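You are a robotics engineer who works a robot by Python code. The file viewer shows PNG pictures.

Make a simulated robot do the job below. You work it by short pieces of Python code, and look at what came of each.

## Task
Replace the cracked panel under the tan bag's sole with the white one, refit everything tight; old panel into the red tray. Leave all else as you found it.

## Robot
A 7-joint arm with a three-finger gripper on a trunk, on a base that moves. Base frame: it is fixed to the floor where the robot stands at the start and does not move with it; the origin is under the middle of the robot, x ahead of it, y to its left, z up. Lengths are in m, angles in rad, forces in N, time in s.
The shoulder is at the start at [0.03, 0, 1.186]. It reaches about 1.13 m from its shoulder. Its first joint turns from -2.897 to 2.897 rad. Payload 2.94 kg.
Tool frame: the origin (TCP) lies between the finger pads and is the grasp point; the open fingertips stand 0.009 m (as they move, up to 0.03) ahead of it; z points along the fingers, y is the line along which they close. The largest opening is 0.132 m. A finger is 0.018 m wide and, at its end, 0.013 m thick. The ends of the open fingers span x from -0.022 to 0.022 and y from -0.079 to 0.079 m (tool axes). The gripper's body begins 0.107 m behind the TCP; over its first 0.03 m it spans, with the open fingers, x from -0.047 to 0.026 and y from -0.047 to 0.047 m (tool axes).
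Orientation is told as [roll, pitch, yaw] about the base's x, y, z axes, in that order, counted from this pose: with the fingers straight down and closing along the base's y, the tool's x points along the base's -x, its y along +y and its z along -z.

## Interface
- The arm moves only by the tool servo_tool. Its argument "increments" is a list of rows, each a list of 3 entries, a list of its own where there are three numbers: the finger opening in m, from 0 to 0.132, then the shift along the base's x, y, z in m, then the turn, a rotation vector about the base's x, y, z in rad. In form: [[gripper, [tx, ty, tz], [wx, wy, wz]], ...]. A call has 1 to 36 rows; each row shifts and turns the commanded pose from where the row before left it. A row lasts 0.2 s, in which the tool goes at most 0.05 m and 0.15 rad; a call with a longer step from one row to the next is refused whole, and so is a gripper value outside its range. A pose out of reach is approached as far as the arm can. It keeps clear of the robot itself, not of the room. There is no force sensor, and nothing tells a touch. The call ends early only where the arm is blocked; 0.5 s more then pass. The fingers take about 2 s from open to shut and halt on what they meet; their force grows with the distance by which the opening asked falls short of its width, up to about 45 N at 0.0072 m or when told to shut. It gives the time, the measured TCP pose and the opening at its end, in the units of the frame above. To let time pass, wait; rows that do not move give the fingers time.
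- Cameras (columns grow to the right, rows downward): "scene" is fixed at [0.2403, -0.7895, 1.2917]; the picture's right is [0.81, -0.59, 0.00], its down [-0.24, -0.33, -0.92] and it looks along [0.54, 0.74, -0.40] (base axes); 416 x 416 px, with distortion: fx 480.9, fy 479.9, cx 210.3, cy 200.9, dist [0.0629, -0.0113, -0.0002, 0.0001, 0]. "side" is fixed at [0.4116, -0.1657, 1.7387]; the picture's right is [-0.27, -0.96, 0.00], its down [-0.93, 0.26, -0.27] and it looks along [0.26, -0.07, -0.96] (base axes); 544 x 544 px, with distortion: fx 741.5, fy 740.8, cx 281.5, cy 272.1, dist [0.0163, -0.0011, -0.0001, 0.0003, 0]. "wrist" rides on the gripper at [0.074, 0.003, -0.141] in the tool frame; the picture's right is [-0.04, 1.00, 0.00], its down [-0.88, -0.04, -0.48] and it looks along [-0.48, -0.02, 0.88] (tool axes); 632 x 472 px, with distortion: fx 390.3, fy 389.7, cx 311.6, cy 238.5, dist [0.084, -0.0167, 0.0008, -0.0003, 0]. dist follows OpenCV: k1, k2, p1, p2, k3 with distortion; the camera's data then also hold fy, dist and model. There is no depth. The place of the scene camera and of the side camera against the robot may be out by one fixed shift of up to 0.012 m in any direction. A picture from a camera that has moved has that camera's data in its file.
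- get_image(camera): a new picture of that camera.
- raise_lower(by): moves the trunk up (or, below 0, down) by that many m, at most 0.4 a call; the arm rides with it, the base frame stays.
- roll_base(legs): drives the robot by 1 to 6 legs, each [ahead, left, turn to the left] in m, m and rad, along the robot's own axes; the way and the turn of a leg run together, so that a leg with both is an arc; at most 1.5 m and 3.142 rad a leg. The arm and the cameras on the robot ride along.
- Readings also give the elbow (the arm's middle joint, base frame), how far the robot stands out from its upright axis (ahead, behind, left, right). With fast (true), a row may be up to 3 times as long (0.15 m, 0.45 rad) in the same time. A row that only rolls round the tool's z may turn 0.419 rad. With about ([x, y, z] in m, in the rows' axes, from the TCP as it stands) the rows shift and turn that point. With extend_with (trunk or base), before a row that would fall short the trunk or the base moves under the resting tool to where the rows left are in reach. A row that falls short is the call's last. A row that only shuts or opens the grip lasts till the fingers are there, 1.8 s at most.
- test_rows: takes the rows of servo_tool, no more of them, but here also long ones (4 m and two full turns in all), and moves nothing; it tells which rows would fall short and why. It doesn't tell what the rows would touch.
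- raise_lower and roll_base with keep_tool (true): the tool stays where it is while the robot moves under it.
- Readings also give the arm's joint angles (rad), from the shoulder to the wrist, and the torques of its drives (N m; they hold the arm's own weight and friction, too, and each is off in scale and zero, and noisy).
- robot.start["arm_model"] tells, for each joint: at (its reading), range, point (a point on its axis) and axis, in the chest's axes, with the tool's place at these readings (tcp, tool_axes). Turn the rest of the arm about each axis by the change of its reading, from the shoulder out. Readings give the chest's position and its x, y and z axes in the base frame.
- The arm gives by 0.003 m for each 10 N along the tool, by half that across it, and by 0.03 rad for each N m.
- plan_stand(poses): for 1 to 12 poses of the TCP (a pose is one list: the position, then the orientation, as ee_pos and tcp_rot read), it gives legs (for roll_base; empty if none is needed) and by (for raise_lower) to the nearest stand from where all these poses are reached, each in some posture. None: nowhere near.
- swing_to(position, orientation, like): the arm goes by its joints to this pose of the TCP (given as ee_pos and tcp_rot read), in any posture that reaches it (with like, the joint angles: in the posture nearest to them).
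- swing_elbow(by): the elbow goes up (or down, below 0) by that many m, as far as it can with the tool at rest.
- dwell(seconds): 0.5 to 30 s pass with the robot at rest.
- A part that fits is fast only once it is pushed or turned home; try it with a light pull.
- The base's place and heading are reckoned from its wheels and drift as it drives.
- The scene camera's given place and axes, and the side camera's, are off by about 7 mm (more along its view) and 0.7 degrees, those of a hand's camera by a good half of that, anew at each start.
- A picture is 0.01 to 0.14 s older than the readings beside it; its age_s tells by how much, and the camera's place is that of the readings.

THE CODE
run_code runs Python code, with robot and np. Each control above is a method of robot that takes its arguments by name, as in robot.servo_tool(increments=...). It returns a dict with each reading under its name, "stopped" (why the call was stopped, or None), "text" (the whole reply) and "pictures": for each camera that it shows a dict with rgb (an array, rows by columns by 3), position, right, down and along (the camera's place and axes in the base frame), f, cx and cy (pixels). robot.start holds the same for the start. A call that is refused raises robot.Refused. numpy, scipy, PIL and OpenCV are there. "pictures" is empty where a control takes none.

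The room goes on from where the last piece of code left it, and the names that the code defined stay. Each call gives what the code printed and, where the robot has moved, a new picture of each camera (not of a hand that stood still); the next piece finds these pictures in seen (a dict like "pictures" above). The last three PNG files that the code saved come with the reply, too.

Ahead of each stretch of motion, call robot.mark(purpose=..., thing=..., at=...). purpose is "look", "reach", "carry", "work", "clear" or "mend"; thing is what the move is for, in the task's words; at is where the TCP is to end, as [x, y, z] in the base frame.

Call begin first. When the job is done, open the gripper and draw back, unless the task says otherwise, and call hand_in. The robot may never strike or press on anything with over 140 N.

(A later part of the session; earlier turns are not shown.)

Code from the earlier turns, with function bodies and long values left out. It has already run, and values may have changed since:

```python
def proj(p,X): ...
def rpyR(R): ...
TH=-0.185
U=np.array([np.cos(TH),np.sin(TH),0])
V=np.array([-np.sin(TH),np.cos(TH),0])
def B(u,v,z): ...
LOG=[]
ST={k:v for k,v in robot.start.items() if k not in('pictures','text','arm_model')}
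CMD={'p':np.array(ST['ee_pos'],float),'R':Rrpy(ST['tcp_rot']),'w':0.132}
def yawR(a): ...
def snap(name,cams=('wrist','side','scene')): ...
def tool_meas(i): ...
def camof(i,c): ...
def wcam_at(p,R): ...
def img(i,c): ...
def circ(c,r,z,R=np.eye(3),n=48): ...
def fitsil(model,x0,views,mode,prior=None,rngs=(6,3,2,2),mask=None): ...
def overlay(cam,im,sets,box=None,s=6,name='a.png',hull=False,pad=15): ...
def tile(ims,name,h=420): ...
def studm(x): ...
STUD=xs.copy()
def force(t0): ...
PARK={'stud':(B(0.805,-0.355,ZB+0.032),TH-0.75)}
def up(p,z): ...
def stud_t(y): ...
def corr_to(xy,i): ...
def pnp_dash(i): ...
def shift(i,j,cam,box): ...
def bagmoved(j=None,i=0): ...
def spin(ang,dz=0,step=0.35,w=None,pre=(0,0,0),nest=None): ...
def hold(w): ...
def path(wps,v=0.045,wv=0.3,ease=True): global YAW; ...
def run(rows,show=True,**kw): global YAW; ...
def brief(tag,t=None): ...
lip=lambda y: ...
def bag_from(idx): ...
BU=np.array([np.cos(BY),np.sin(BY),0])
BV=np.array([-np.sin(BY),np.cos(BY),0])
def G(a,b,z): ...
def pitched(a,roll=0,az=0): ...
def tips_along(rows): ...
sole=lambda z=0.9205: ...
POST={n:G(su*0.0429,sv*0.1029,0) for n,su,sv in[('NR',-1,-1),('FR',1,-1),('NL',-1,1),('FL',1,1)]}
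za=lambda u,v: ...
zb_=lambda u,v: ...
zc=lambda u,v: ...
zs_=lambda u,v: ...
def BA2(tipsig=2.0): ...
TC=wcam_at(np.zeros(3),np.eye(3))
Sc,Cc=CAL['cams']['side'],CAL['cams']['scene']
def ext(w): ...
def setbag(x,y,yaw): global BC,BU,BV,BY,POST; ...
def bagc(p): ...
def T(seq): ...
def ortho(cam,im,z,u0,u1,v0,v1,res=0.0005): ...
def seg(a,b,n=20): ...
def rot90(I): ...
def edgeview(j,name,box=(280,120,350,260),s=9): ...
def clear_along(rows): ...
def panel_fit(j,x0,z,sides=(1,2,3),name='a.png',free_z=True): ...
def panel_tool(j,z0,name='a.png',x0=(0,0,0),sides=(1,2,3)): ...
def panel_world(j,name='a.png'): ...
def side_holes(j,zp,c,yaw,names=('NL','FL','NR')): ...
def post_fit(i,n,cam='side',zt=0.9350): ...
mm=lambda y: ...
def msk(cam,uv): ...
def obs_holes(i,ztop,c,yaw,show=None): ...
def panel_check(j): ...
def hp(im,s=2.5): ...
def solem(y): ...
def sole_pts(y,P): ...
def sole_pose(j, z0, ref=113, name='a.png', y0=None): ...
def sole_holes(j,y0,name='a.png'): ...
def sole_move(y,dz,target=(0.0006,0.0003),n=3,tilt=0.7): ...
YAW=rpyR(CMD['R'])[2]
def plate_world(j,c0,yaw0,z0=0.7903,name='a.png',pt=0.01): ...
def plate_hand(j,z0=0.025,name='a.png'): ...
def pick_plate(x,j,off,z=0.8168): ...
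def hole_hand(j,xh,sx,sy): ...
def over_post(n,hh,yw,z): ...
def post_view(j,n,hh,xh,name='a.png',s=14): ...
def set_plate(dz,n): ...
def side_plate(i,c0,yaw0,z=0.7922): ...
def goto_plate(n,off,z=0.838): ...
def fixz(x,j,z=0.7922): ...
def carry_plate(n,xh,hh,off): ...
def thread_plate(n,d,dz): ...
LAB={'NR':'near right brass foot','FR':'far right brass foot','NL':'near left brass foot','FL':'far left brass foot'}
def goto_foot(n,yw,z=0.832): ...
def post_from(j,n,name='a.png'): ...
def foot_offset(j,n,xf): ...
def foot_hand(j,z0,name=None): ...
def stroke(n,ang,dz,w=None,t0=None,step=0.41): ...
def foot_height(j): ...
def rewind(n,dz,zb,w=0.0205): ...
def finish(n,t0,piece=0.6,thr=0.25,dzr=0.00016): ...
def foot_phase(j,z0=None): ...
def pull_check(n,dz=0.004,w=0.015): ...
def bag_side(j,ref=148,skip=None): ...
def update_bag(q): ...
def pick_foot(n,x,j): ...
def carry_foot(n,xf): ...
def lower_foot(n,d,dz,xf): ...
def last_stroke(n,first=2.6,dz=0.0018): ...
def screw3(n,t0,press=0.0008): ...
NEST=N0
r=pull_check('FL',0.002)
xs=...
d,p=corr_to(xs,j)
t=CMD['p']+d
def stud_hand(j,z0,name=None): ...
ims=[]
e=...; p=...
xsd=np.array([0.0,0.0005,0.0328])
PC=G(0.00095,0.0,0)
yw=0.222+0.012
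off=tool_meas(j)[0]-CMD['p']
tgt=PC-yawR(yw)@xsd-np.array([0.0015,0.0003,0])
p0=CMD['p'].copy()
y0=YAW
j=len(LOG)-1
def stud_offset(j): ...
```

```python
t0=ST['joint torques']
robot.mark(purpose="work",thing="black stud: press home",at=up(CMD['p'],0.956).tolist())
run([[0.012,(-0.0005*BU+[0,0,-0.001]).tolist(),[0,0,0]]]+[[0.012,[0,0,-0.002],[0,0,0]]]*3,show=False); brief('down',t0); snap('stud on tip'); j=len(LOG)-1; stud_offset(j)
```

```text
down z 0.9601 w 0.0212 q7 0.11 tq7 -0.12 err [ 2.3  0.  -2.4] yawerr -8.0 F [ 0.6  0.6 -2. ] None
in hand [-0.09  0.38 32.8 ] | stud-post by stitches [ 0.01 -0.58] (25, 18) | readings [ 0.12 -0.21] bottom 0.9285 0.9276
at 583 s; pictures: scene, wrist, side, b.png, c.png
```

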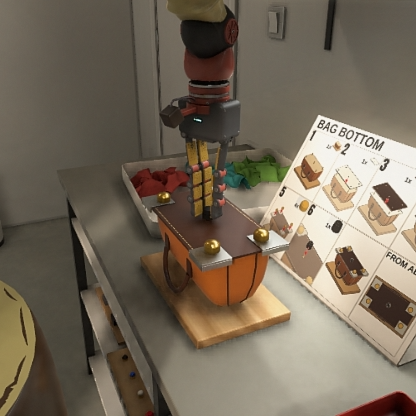

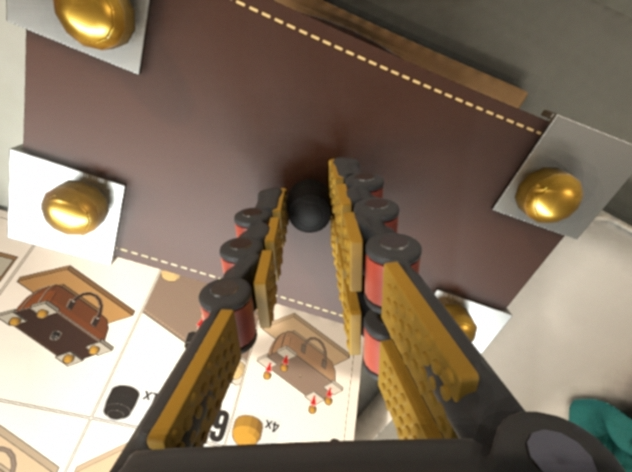

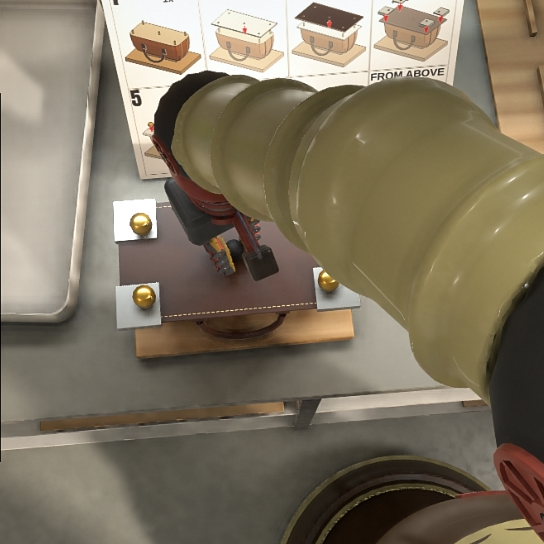

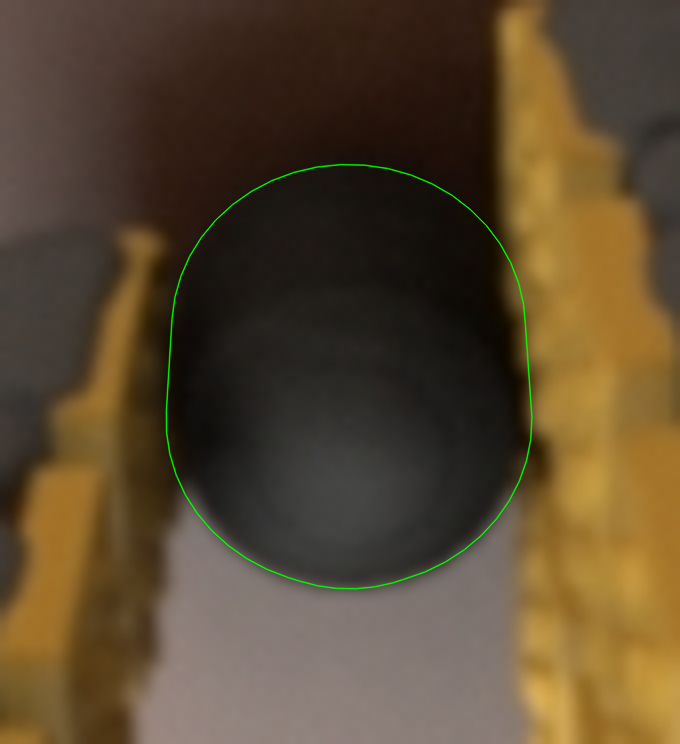

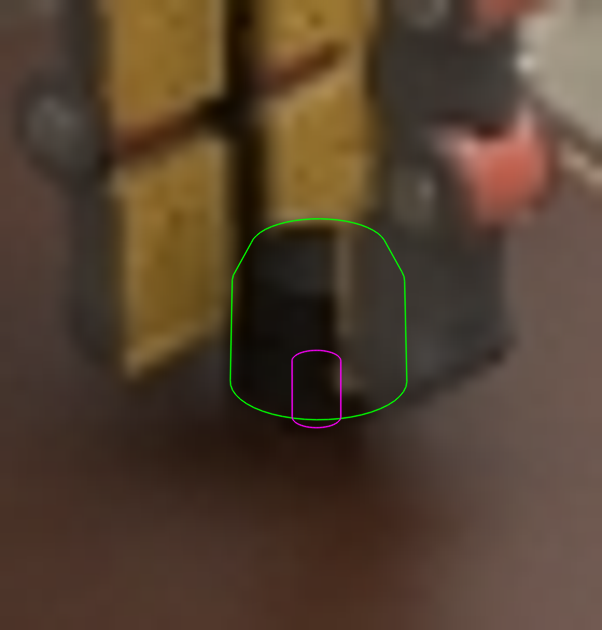

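```python
run([[0.012,[0,0,-0.002],[0,0,0]]]*3,show=False); brief('press 1',t0); snap('stud press 1'); stud_offset(len(LOG)-1)
run([[0.012,[0,0,-0.0018],[0,0,0]]]*2,show=False); brief('press 2',t0); snap('stud press 2'); j=len(LOG)-1; stud_offset(j)
```

```text
press 1 z 0.9575 w 0.0212 q7 0.105 tq7 -0.07 err [1.4 1.9 1. ] yawerr -9.0 F [ 4.4 -1.7 -6.4] None
in hand [-0.11  0.42 32.8 ] | stud-post by stitches [-0.45 -0.12] (25, 17) | readings [-0.56  1.56] bottom 0.9248 0.9246
press 2 z 0.9575 w 0.0212 q7 0.106 tq7 -0.16 err [1.4 1.9 4.6] yawerr -10.0 F [  4.5  -0.  -15.7] None
in hand [-0.08  0.37 32.8 ] | stud-post by stitches [-0.53 -0.12] (25, 17) | readings [-0.55  1.37] bottom 0.9247 0.9246
at 584 s; pictures: scene, wrist, side, b.png, c.png
```

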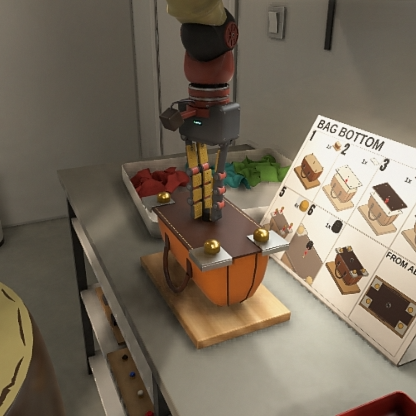

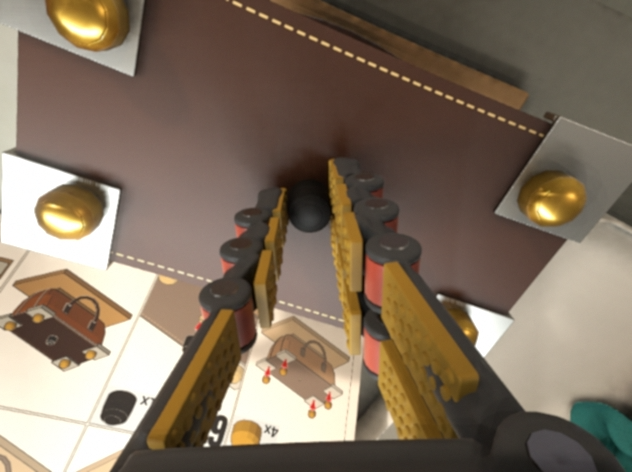

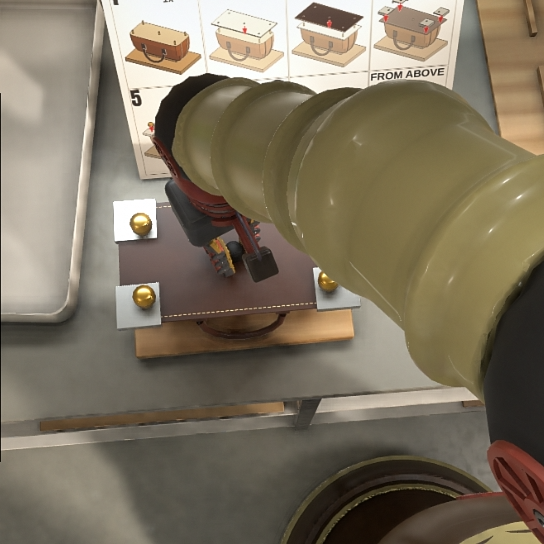

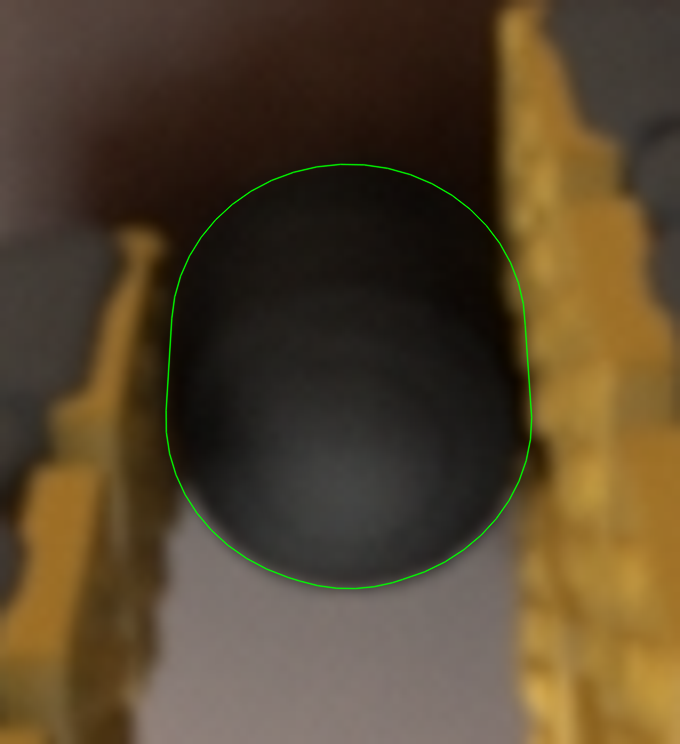

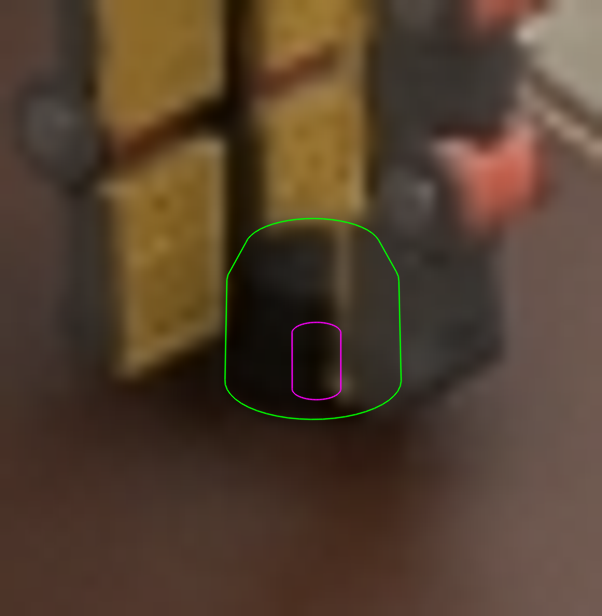

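```python
NEST=np.array([0.0,0.00045,0])
run(spin(-0.3,step=0.15,pre=-0.0005*BU),show=False); brief('twist .3',t0)
run(spin(-0.3,step=0.15),show=False); brief('twist .6',t0); snap('stud twisted'); j=len(LOG)-1; stud_offset(j)
```

```text
twist .3 z 0.9547 w 0.0208 q7 0.412 tq7 0.09 err [3.8 0.3 1.8] yawerr -10.0 F [  2.4   1.9 -13.4] None
twist .6 z 0.9544 w 0.0208 q7 0.702 tq7 -0.02 err [3.5 0.2 1.5] yawerr -13.0 F [  1.5   1.7 -11.4] None
in hand [-0.78  0.41 32.8 ] | stud-post by stitches [ 0.21 -0.08] (28, 15) | readings [0.77 0.44] bottom 0.9232 0.922
at 586 s; pictures: scene, wrist, side, b.png, c.png
```

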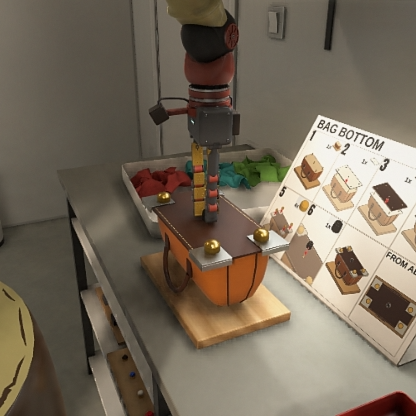

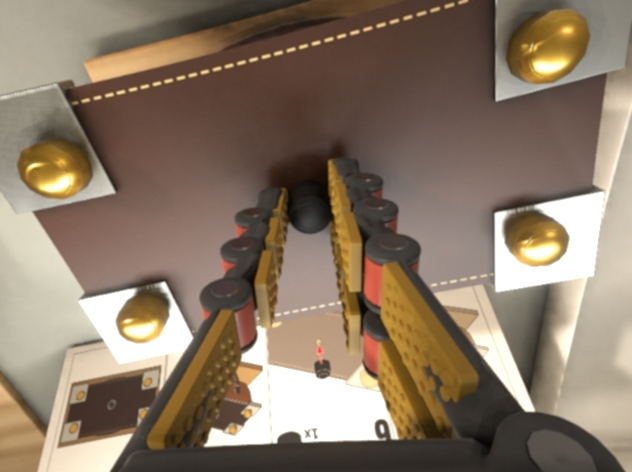

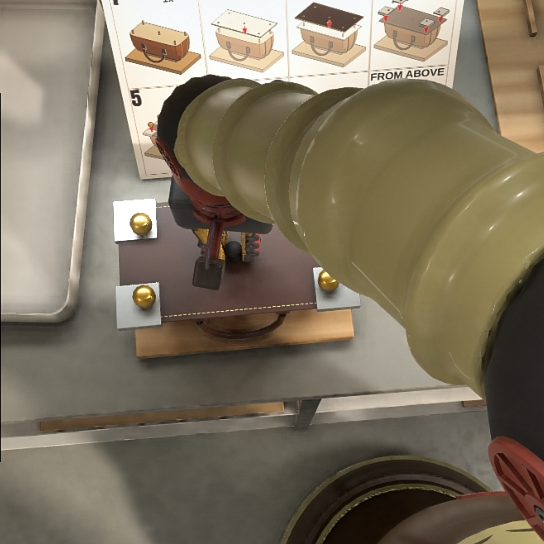

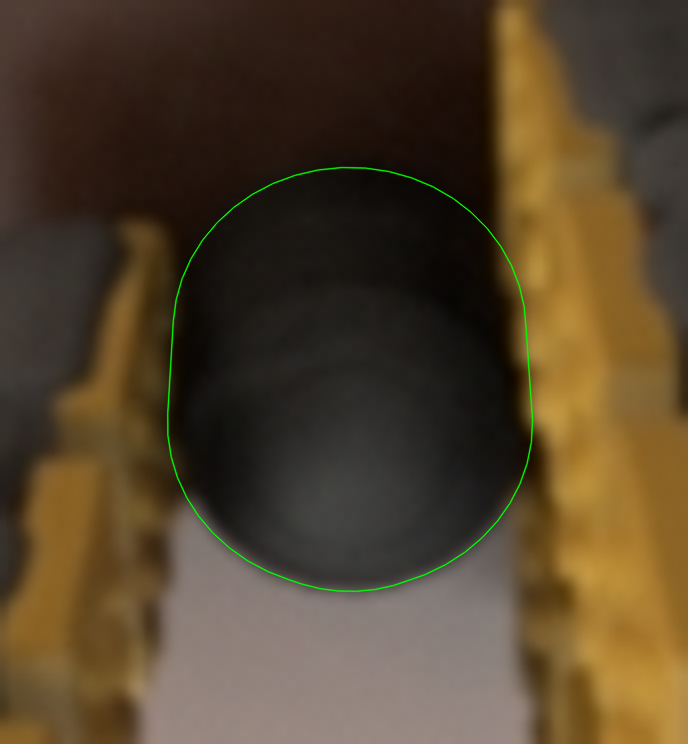

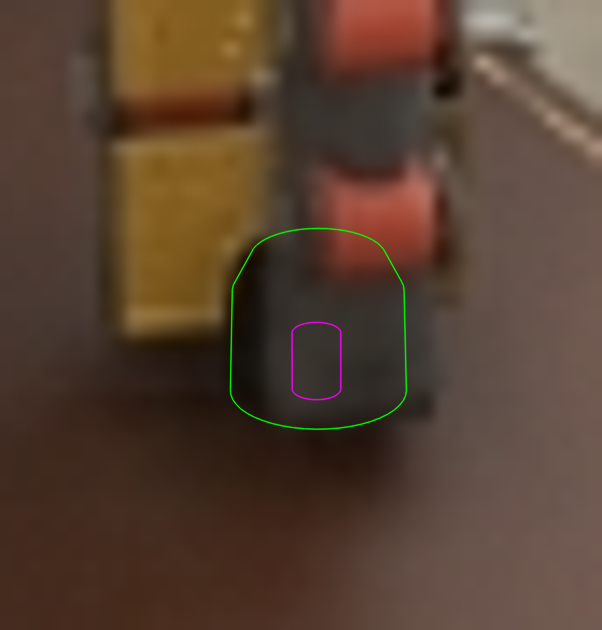

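```python
run([[0.012,[0,0,0.002],[0,0,0]]]*2+hold(0.012),show=False); brief('neutral',t0); snap('stud neutral'); stud_offset(len(LOG)-1)
run([[0.012,[0,0,0.0013],[0,0,0]]]*2+hold(0.012),show=False); brief('pull',t0); snap('stud pull 2'); j=len(LOG)-1; stud_offset(j)
print(shift(j-1,j,'scene',(195,190,222,222)))
```

```text
neutral z 0.9544 w 0.0208 q7 0.703 tq7 -0.08 err [ 3.5  0.2 -2.5] yawerr -15.0 F [ 0.4 -0.  -2.7] None
in hand [-0.78  0.51 32.8 ] | stud-post by stitches [0.26 0.01] (28, 15) | readings [0.85 0.59] bottom 0.9231 0.922
pull z 0.9544 w 0.0208 q7 0.702 tq7 -0.02 err [ 3.4  0.1 -5.1] yawerr -12.0 F [-1.9 -0.8  1.1] None
in hand [-0.74  0.42 32.8 ] | stud-post by stitches [ 0.24 -0.05] (28, 15) | readings [1.11 0.95] bottom 0.9231 0.9219
[0.01 0.01]
at 587 s; pictures: scene, wrist, side, b.png, c.png
```

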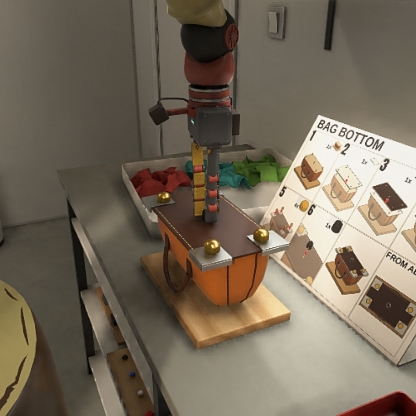

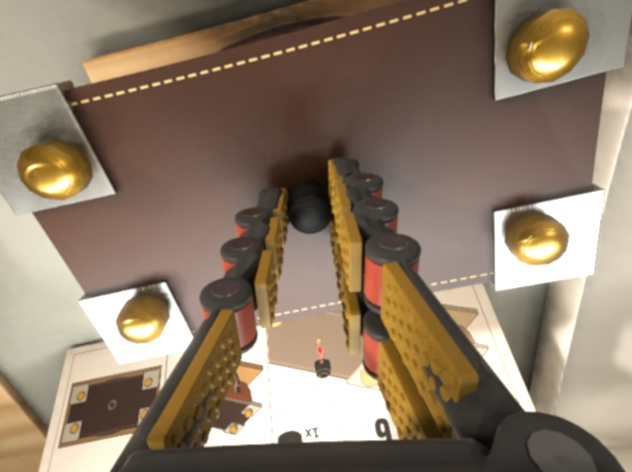

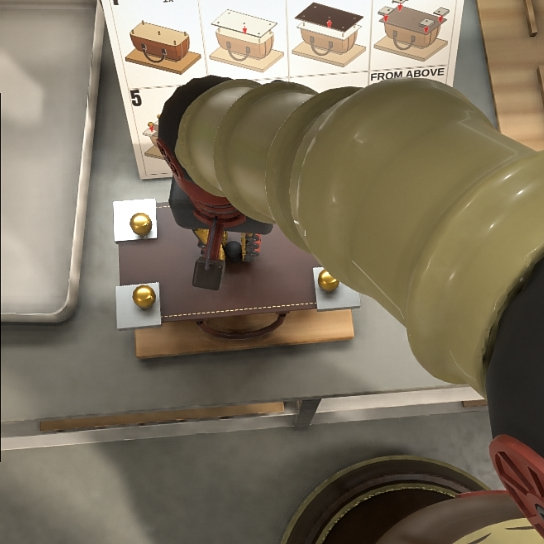

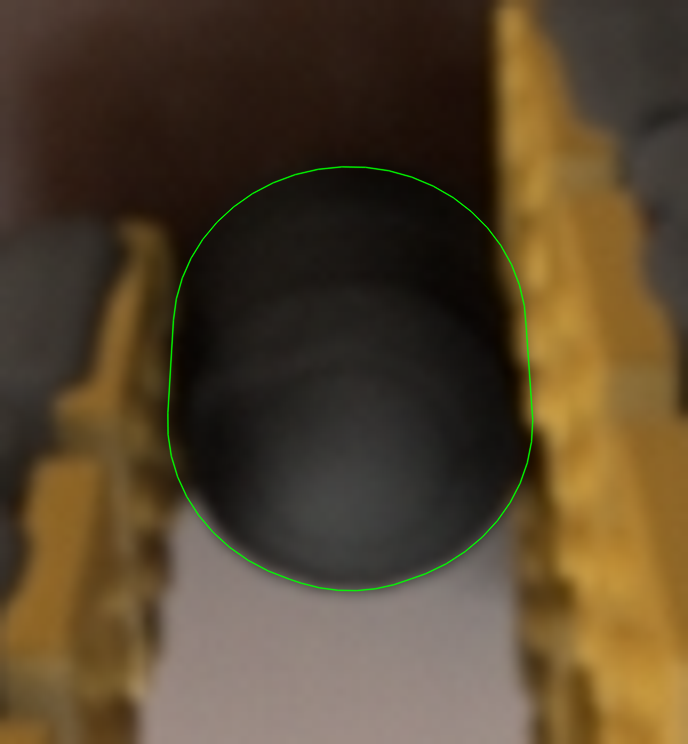

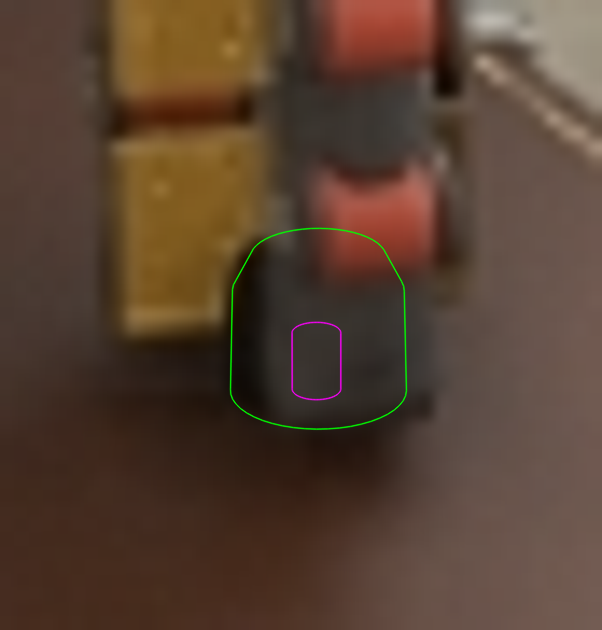

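```python
run([[0.012,[0,0,0.0016],[0,0,0]]]+hold(0.012),show=False); brief('pull',t0); snap('stud pull 3'); j=len(LOG)-1
print(tool_meas(j)[0],pnp_dash(j)[0],stud_hand(j,0.0328)[0]); print(shift(j-2,j,'scene',(195,190,222,222)))
print(ST['joint torques'],t0)
```

```text
pull z 0.9586 w 0.0208 q7 0.705 tq7 -0.01 err [ 1.3 -0.2 -2.5] yawerr -12.0 F [-1.2 -0.2 -1.2] None
[ 0.6755 -0.1931  0.9587] [ 0.6753 -0.1929  0.9595] [-0.0006  0.0005  0.0328]
[-0.26 -1.65]
[-0.21, -18.11, -25.25, -7.94, 0.07, 0.31, -0.01] [0.07, -19.93, -25.5, -8.72, 0.06, -0.29, -0.11]
at 588 s; pictures: scene, wrist, side
```

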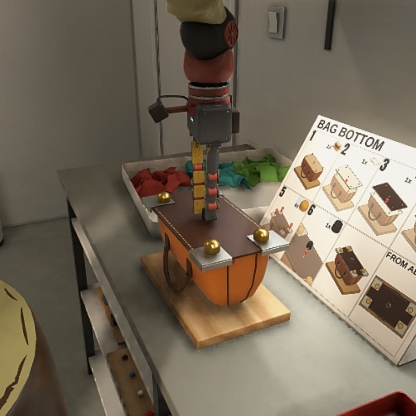

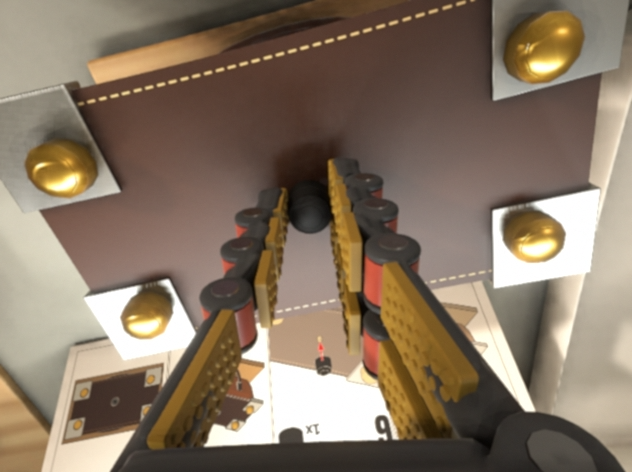

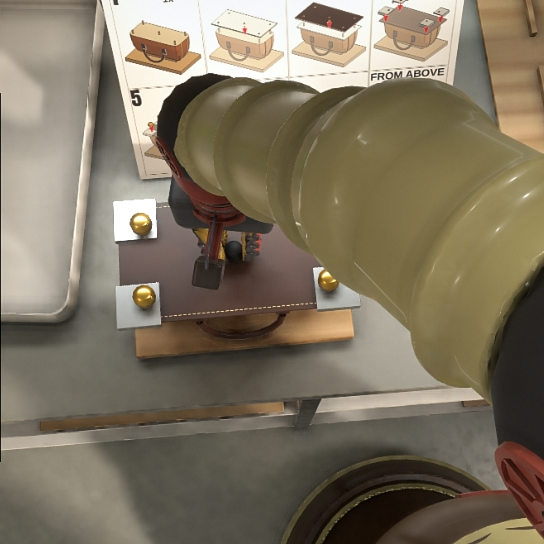

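```python
idx={l[0]:i for i,l in enumerate(LOG)}
a,b,c=idx['stud press 2'],idx['stud twisted'],idx['stud pull 3']
for i in (3,4,5,6,7,idx['stud over post'],idx['stud on tip'],a,b,c):
    pp,RR,nn,ee=pnp_dash(i); x2,e=stud_hand(i,0.030)
    print(i,LOG[i][0],'TCP',tool_meas(i)[0][2].round(4),pp[2].round(4),'x at z=30',(x2[0]*1000).round(2),'w',LOG[i][2]['gripper_width'],'stud a',(bagc(pp+RR@x2)[0]*1000).round(2))
print('fingers 6->press2',shift(6,a,'scene',(190,175,222,212)),'4->5',shift(4,5,'scene',(190,175,222,212)),'bag',shift(6,a,'scene',(156,191,172,207)),shift(6,a,'scene',(204,237,222,256)),shift(6,a,'scene',(254,227,271,245)))
G_=lambda im:(255*(im/255.)**0.55).astype(np.uint8)
tile([G_(img(i,'scene')[190:230,190:230]) for i in (1,6,a)],'a.png',600)
tile([G_(img(i,'scene')[190:230,190:230]) for i in (4,b,c)],'b.png',600)
tile([G_(img(i,'wrist')[165:245,270:350]) for i in (4,6,a,b)],'c.png',480)
```

```text
3 at stud TCP 0.953 0.9533 x at z=30 -0.47 w 0.0364 stud a 0.39
4 stud gripped TCP 0.9532 0.9533 x at z=30 -0.12 w 0.0211 stud a 0.44
5 stud pull TCP 0.9532 0.9532 x at z=30 -0.14 w 0.0211 stud a 0.47
6 stud turn TCP 0.954 0.9544 x at z=30 -0.16 w 0.0211 stud a 0.48
7 stud lift TCP 0.9575 0.9587 x at z=30 -0.15 w 0.0211 stud a 0.53
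252 stud over post TCP 0.9674 0.9673 x at z=30 1.3 w 0.0212 stud a -0.19
253 stud on tip TCP 0.9604 0.9613 x at z=30 1.39 w 0.0212 stud a -0.41
255 stud press 2 TCP 0.9574 0.9575 x at z=30 1.4 w 0.0212 stud a -0.94
256 stud twisted TCP 0.9548 0.956 x at z=30 0.7 w 0.0208 stud a -0.29
259 stud pull 3 TCP 0.9587 0.9595 x at z=30 0.79 w 0.0208 stud a -1.04
fingers 6->press2 [-0.83 -1.33] 4->5 [-0.03  0.01] bag [0.03 0.06] [-1.    0.51] [-0.53  0.66]
at 588 s; pictures: a.png, b.png, c.png
```

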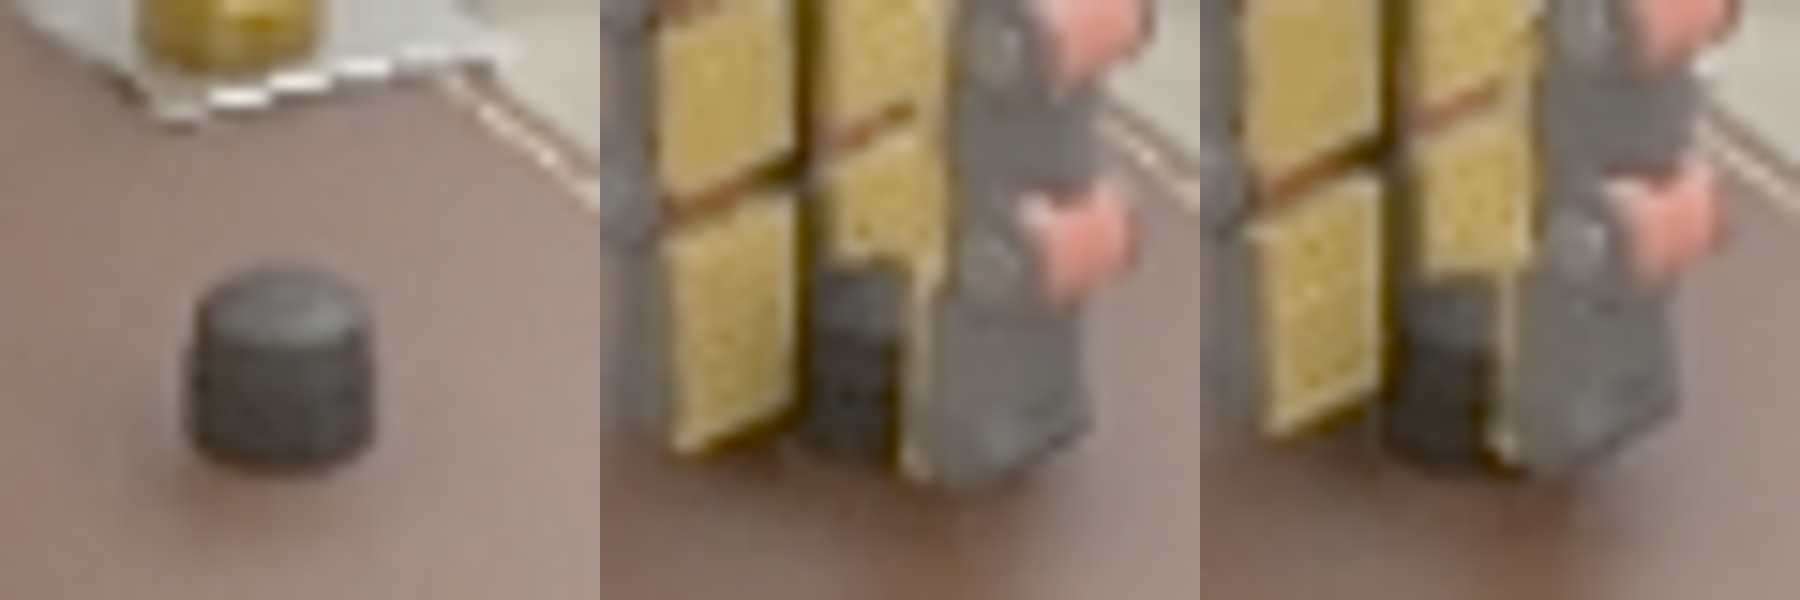

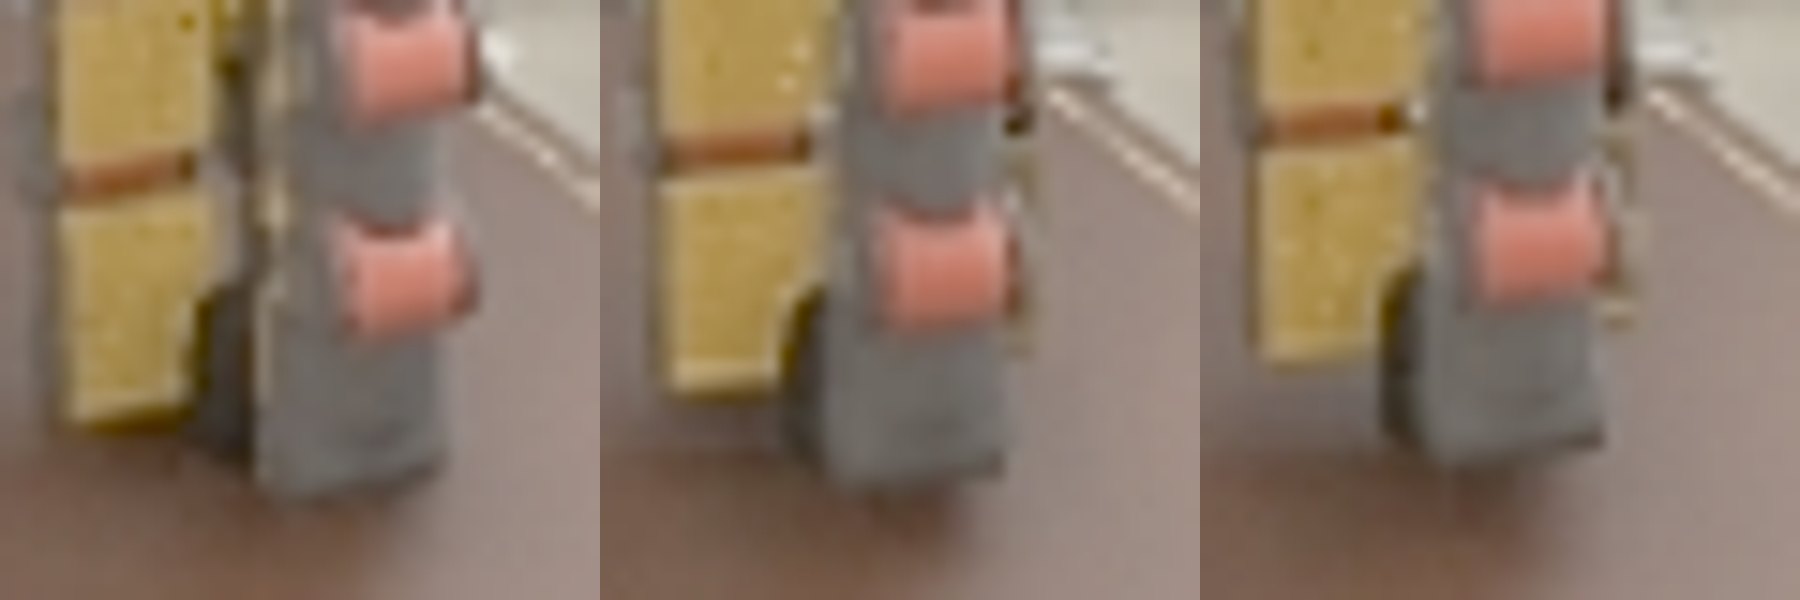

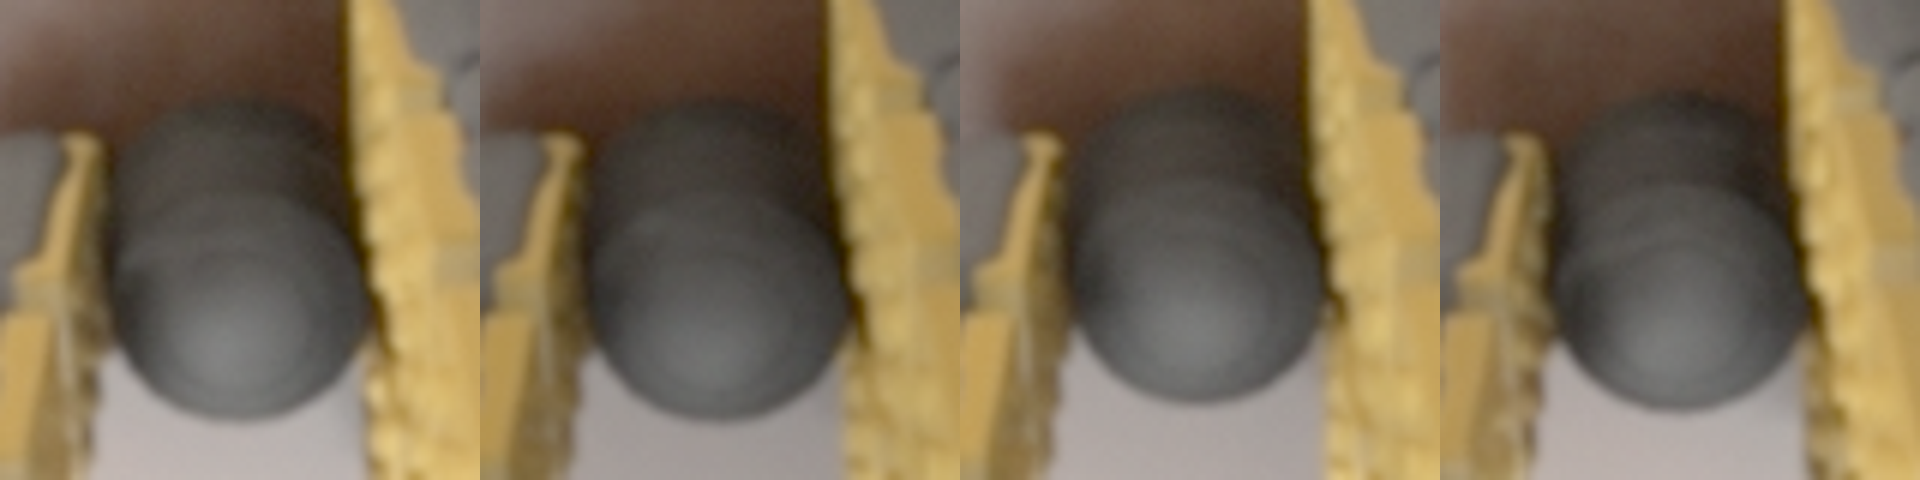

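```python
robot.mark(purpose="mend",thing="black stud",at=up(CMD['p'],0.970).tolist())
run([[0.012,[0,0,0.004],[0,0,0]]]*3+hold(0.012),show=False); brief('clear'); snap('stud clear'); j=len(LOG)-1
xsd=np.array([0.0002,0.0005,0.0312]); stud_offset(j); t0=ST['joint torques']; print(t0)
```

```text
clear z 0.9707 w 0.0208 q7 0.705 tq7 -0.03 err [ 2.4  0.  -2.4] yawerr -13.0 F  None
in hand [ 0.15  0.42 31.2 ] | stud-post by stitches [-1.01  0.  ] (28, 16) | readings [-0.98  0.36] bottom 0.9403 0.94
[-0.34, -18.36, -24.93, -8.72, -0.02, -0.24, -0.03]
at 589 s; pictures: scene, wrist, side, b.png, c.png
```

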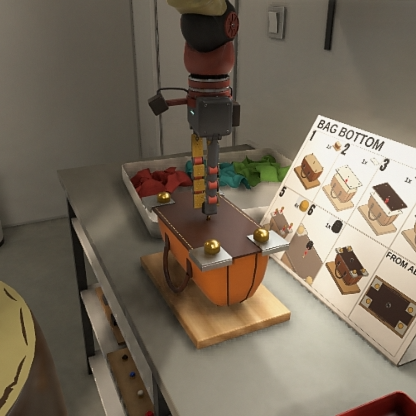

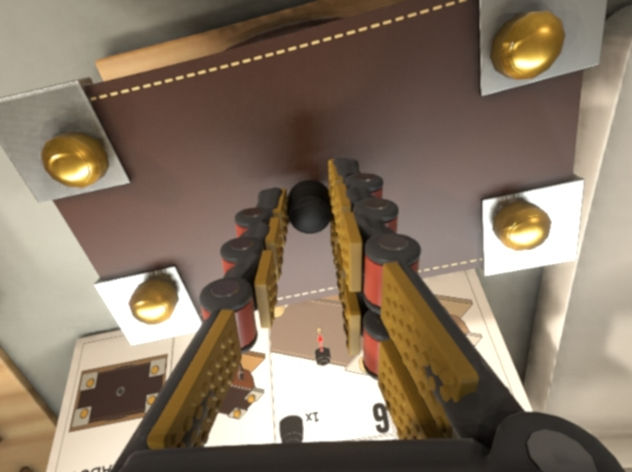

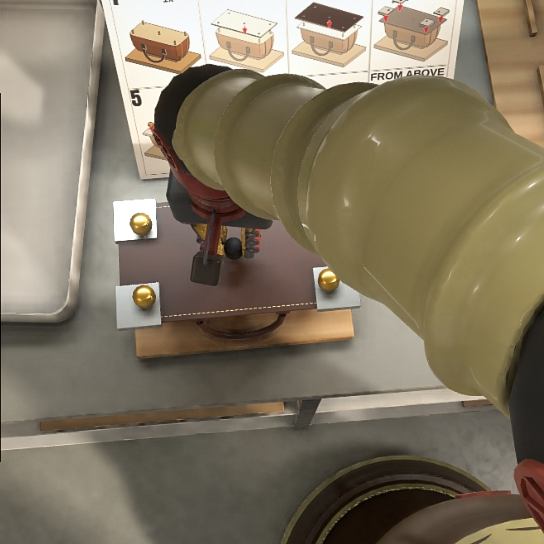

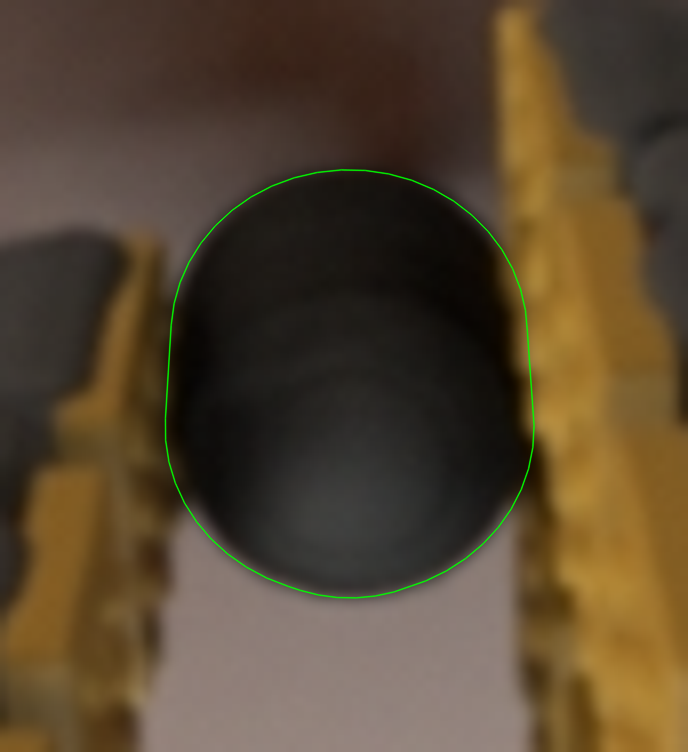

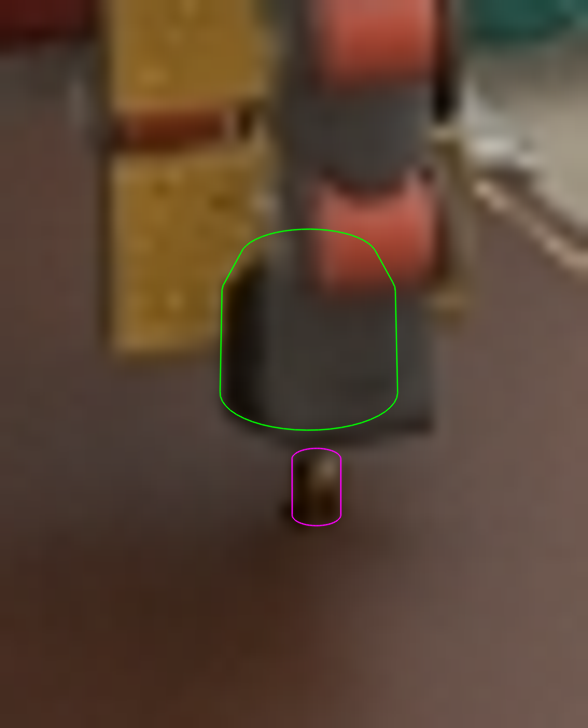

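```python
robot.mark(purpose="work",thing="black stud: press home",at=up(CMD['p'],0.955).tolist())
run([[0.012,(0.0004*BU+[0,0,-0.002]).tolist(),[0,0,0]]]+[[0.012,[0,0,-0.003],[0,0,0]]]*4,show=False); brief('down',t0); snap('stud down 2'); j=len(LOG)-1
def sz(j):
    pp,RR,nn,ee=pnp_dash(j); x2,e=stud_hand(j,0.030); zin=0.030+(x2[0]+0.00012)/0.43-0.0006
    print('    TCP',pp[2].round(4),tool_meas(j)[0][2].round(4),'in hand',zin.round(4),'bottom',(pp[2]-zin).round(4),'ab',(bagc(pp+RR@[0.0002,0.00045,zin])[:2]*1000).round(2))
sz(4); sz(j)
if force(t0)[2]>-6:
    for dz in (0.005,0.005):
        run([[0.012,[0,0,-dz/3],[0,0,0]]]*3,show=False); brief('press',t0); snap('stud press b'); sz(len(LOG)-1)
```

```text
down z 0.9563 w 0.0208 q7 0.703 tq7 -0.08 err [ 1.  -0.  -2.8] yawerr -13.0 F [ 0.3 -0.4  1.1] None
    TCP 0.9533 0.9532 in hand 0.0294 bottom 0.9239 ab [0.13 0.21]
    TCP 0.9571 0.9571 in hand 0.0315 bottom 0.9256 ab [ 0.56 -0.33]
press z 0.9554 w 0.0208 q7 0.702 tq7 -0.04 err [1.9 0.6 1.3] yawerr -13.0 F [ 1.9 -0.9 -7.8] None
    TCP 0.956 0.9555 in hand 0.0315 bottom 0.9245 ab [0.29 0.11]
press z 0.9554 w 0.0208 q7 0.7 tq7 -0.14 err [1.9 0.6 6.3] yawerr -13.0 F [  4.3  -0.  -17.1] None
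    TCP 0.956 0.9554 in hand 0.0315 bottom 0.9245 ab [0.3  0.11]
at 592 s; pictures: scene, wrist, side
```

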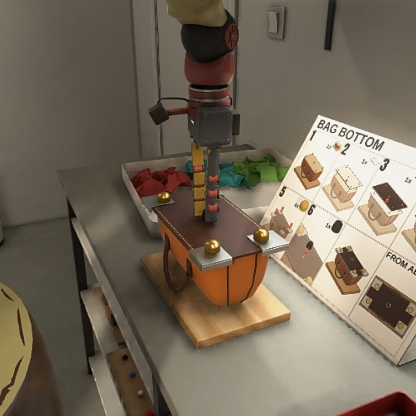

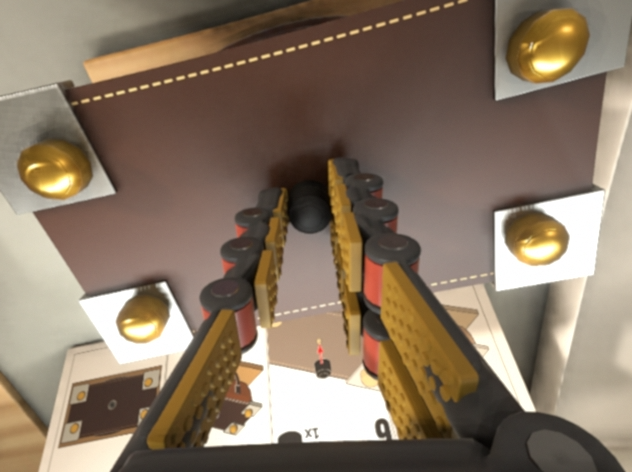

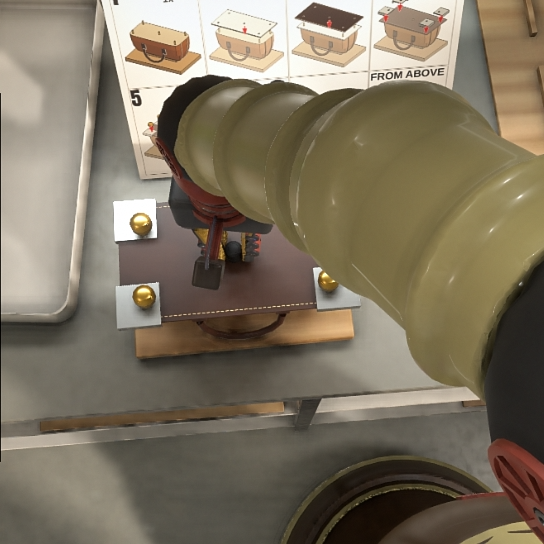

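```python
run([[0.012,[0,0,-0.0014],[0,0,0]]]*3+hold(0.012),show=False); brief('press',t0); snap('stud press c'); sz(len(LOG)-1)
```

```text
press z 0.9554 w 0.0208 q7 0.7 tq7 0.02 err [ 2.   0.6 10.5] yawerr -13.0 F [  5.4   1.7 -24.8] None
    TCP 0.9559 0.9558 in hand 0.0315 bottom 0.9245 ab [0.29 0.11]
at 593 s; pictures: scene, wrist, side
```

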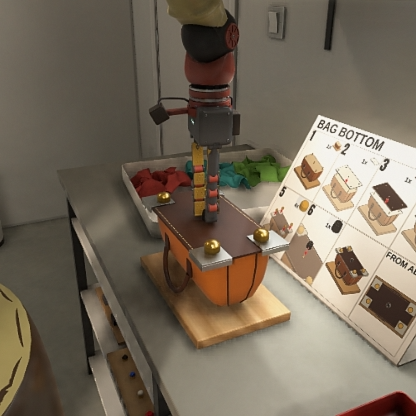

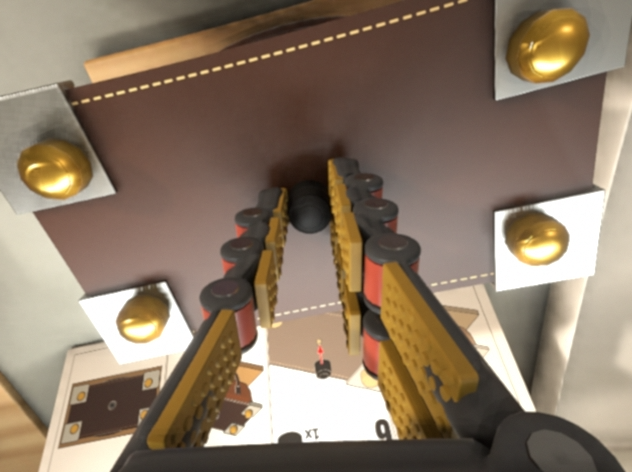

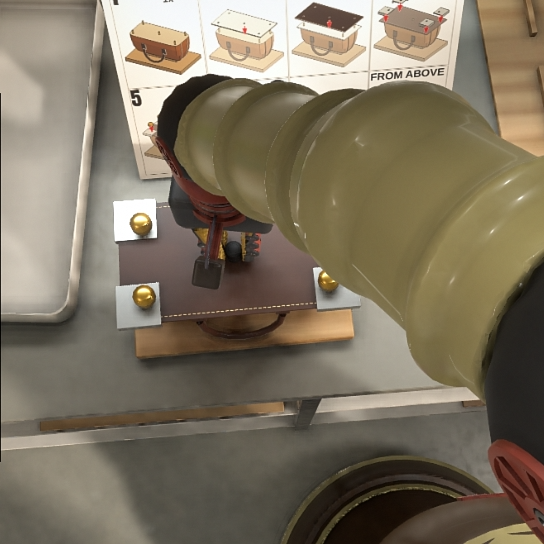

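```python
dz=0.9577-CMD['p'][2]; print(dz)
run([[0.012,[0,0,dz*f],[0,0,0]] for f in (0.3,0.3,0.25,0.15)]+hold(0.012),show=False); brief('neutral',t0); snap('stud neutral 2'); sz(len(LOG)-1); t1=ST['joint torques']
run([[0.012,[0,0,0.0011],[0,0,0]]]*2+hold(0.012)*2,show=False); brief('pull',t0); snap('stud pull 4'); j=len(LOG)-1; sz(j)
print(force(t1),ST['joint torques'],t1,shift(j-1,j,'scene',(195,190,222,222)))
```

```text
0.012800000000000145
neutral z 0.9554 w 0.0208 q7 0.7 tq7 -0.03 err [ 2.1  0.6 -2.3] yawerr -12.0 F [ 1.9 -2.4 -1.1] None
    TCP 0.9559 0.9558 in hand 0.0315 bottom 0.9244 ab [0.31 0.07]
pull z 0.9554 w 0.0208 q7 0.702 tq7 -0.1 err [ 2.   0.6 -4.5] yawerr -14.0 F [-0.2 -3.2  4.7] None
    TCP 0.9559 0.9558 in hand 0.0315 bottom 0.9244 ab [0.31 0.05]
[-2.1 -0.8  5.9] [0.95, -20.77, -26.38, -8.48, -0.57, -0.01, -0.1] [1.19, -18.94, -23.46, -8.67, -0.57, -0.64, -0.03] [-0.    0.01]
at 595 s; pictures: scene, wrist, side
```

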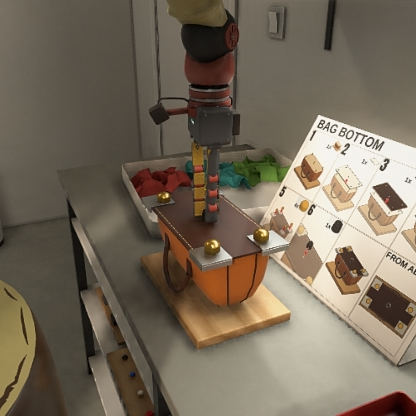

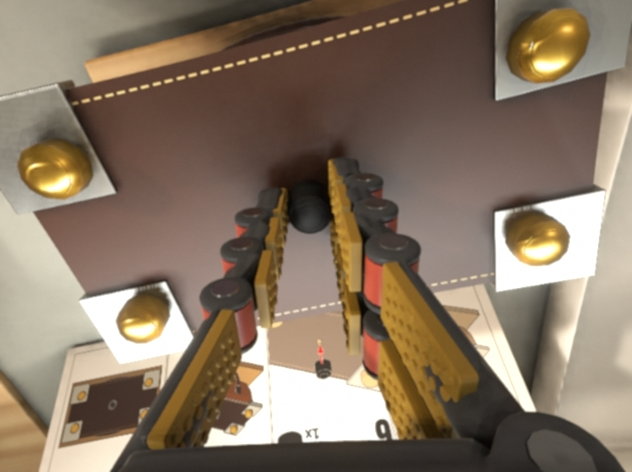

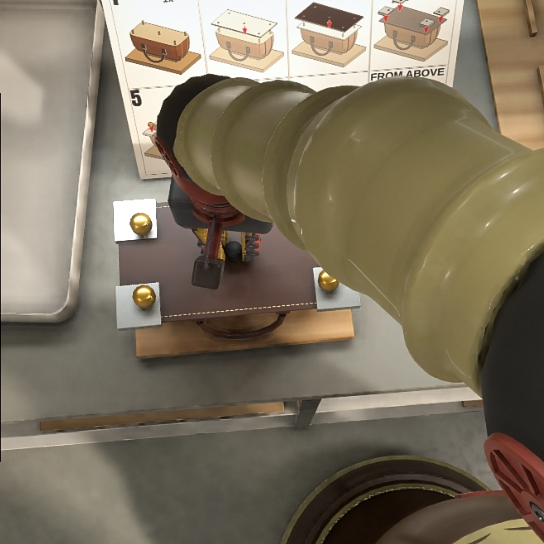

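```python
run([[0.012,[0,0,-0.0016],[0,0,0]]]*2,show=False)
p0=CMD['p'].copy(); tgt=B(0.56,-0.30,1.12)
robot.mark(purpose="clear",thing="black stud",at=tgt.tolist())
run([[0.036,[0,0,0],[0,0,0]]],show=False); snap('stud released 2')
run(path([(up(p0,0.995),None,0.036,0.015),(up(p0,1.05)-U*0.03-V*0.03,None,0.132),(tgt,TH,0.132)])+[[0.132,[0,0,0],[0,0,0]]]*4); snap('final'); j=len(LOG)-1
G_=lambda im:(255*(im/255.)**0.8).astype(np.uint8)
tile([G_(img(i,'scene')[170:290,135:300]) for i in (1,j)],'a.png',660)
tile([img(i,'side')[170:365,100:375] for i in (0,j)],'b.png',640)
bagmoved()
```

```text
t 599.1 pos [0.4978, -0.3965, 1.1182] uvz [ 0.5622 -0.2982  1.1182] rot [-0.002, 0.003, -0.2] w 0.1318 stop None 
  q [-0.105, -0.414, 0.517, 2.14, 0.0, 0.901, 0.105] tq [-0.7, -4.77, -18.41, -10.5, 0.13, -0.36, 0.02]
  meas-cmd mm [ 2.5397  1.3909 -1.8   ] mrad [ -1.3891   3.3272 -14.997 ]
board NR [-1.01  0.68] board FR [-0.5   0.85] bag [-0.86  0.91] ref tray [0.01 0.01]
at 599 s; pictures: scene, wrist, side, a.png, b.png
```

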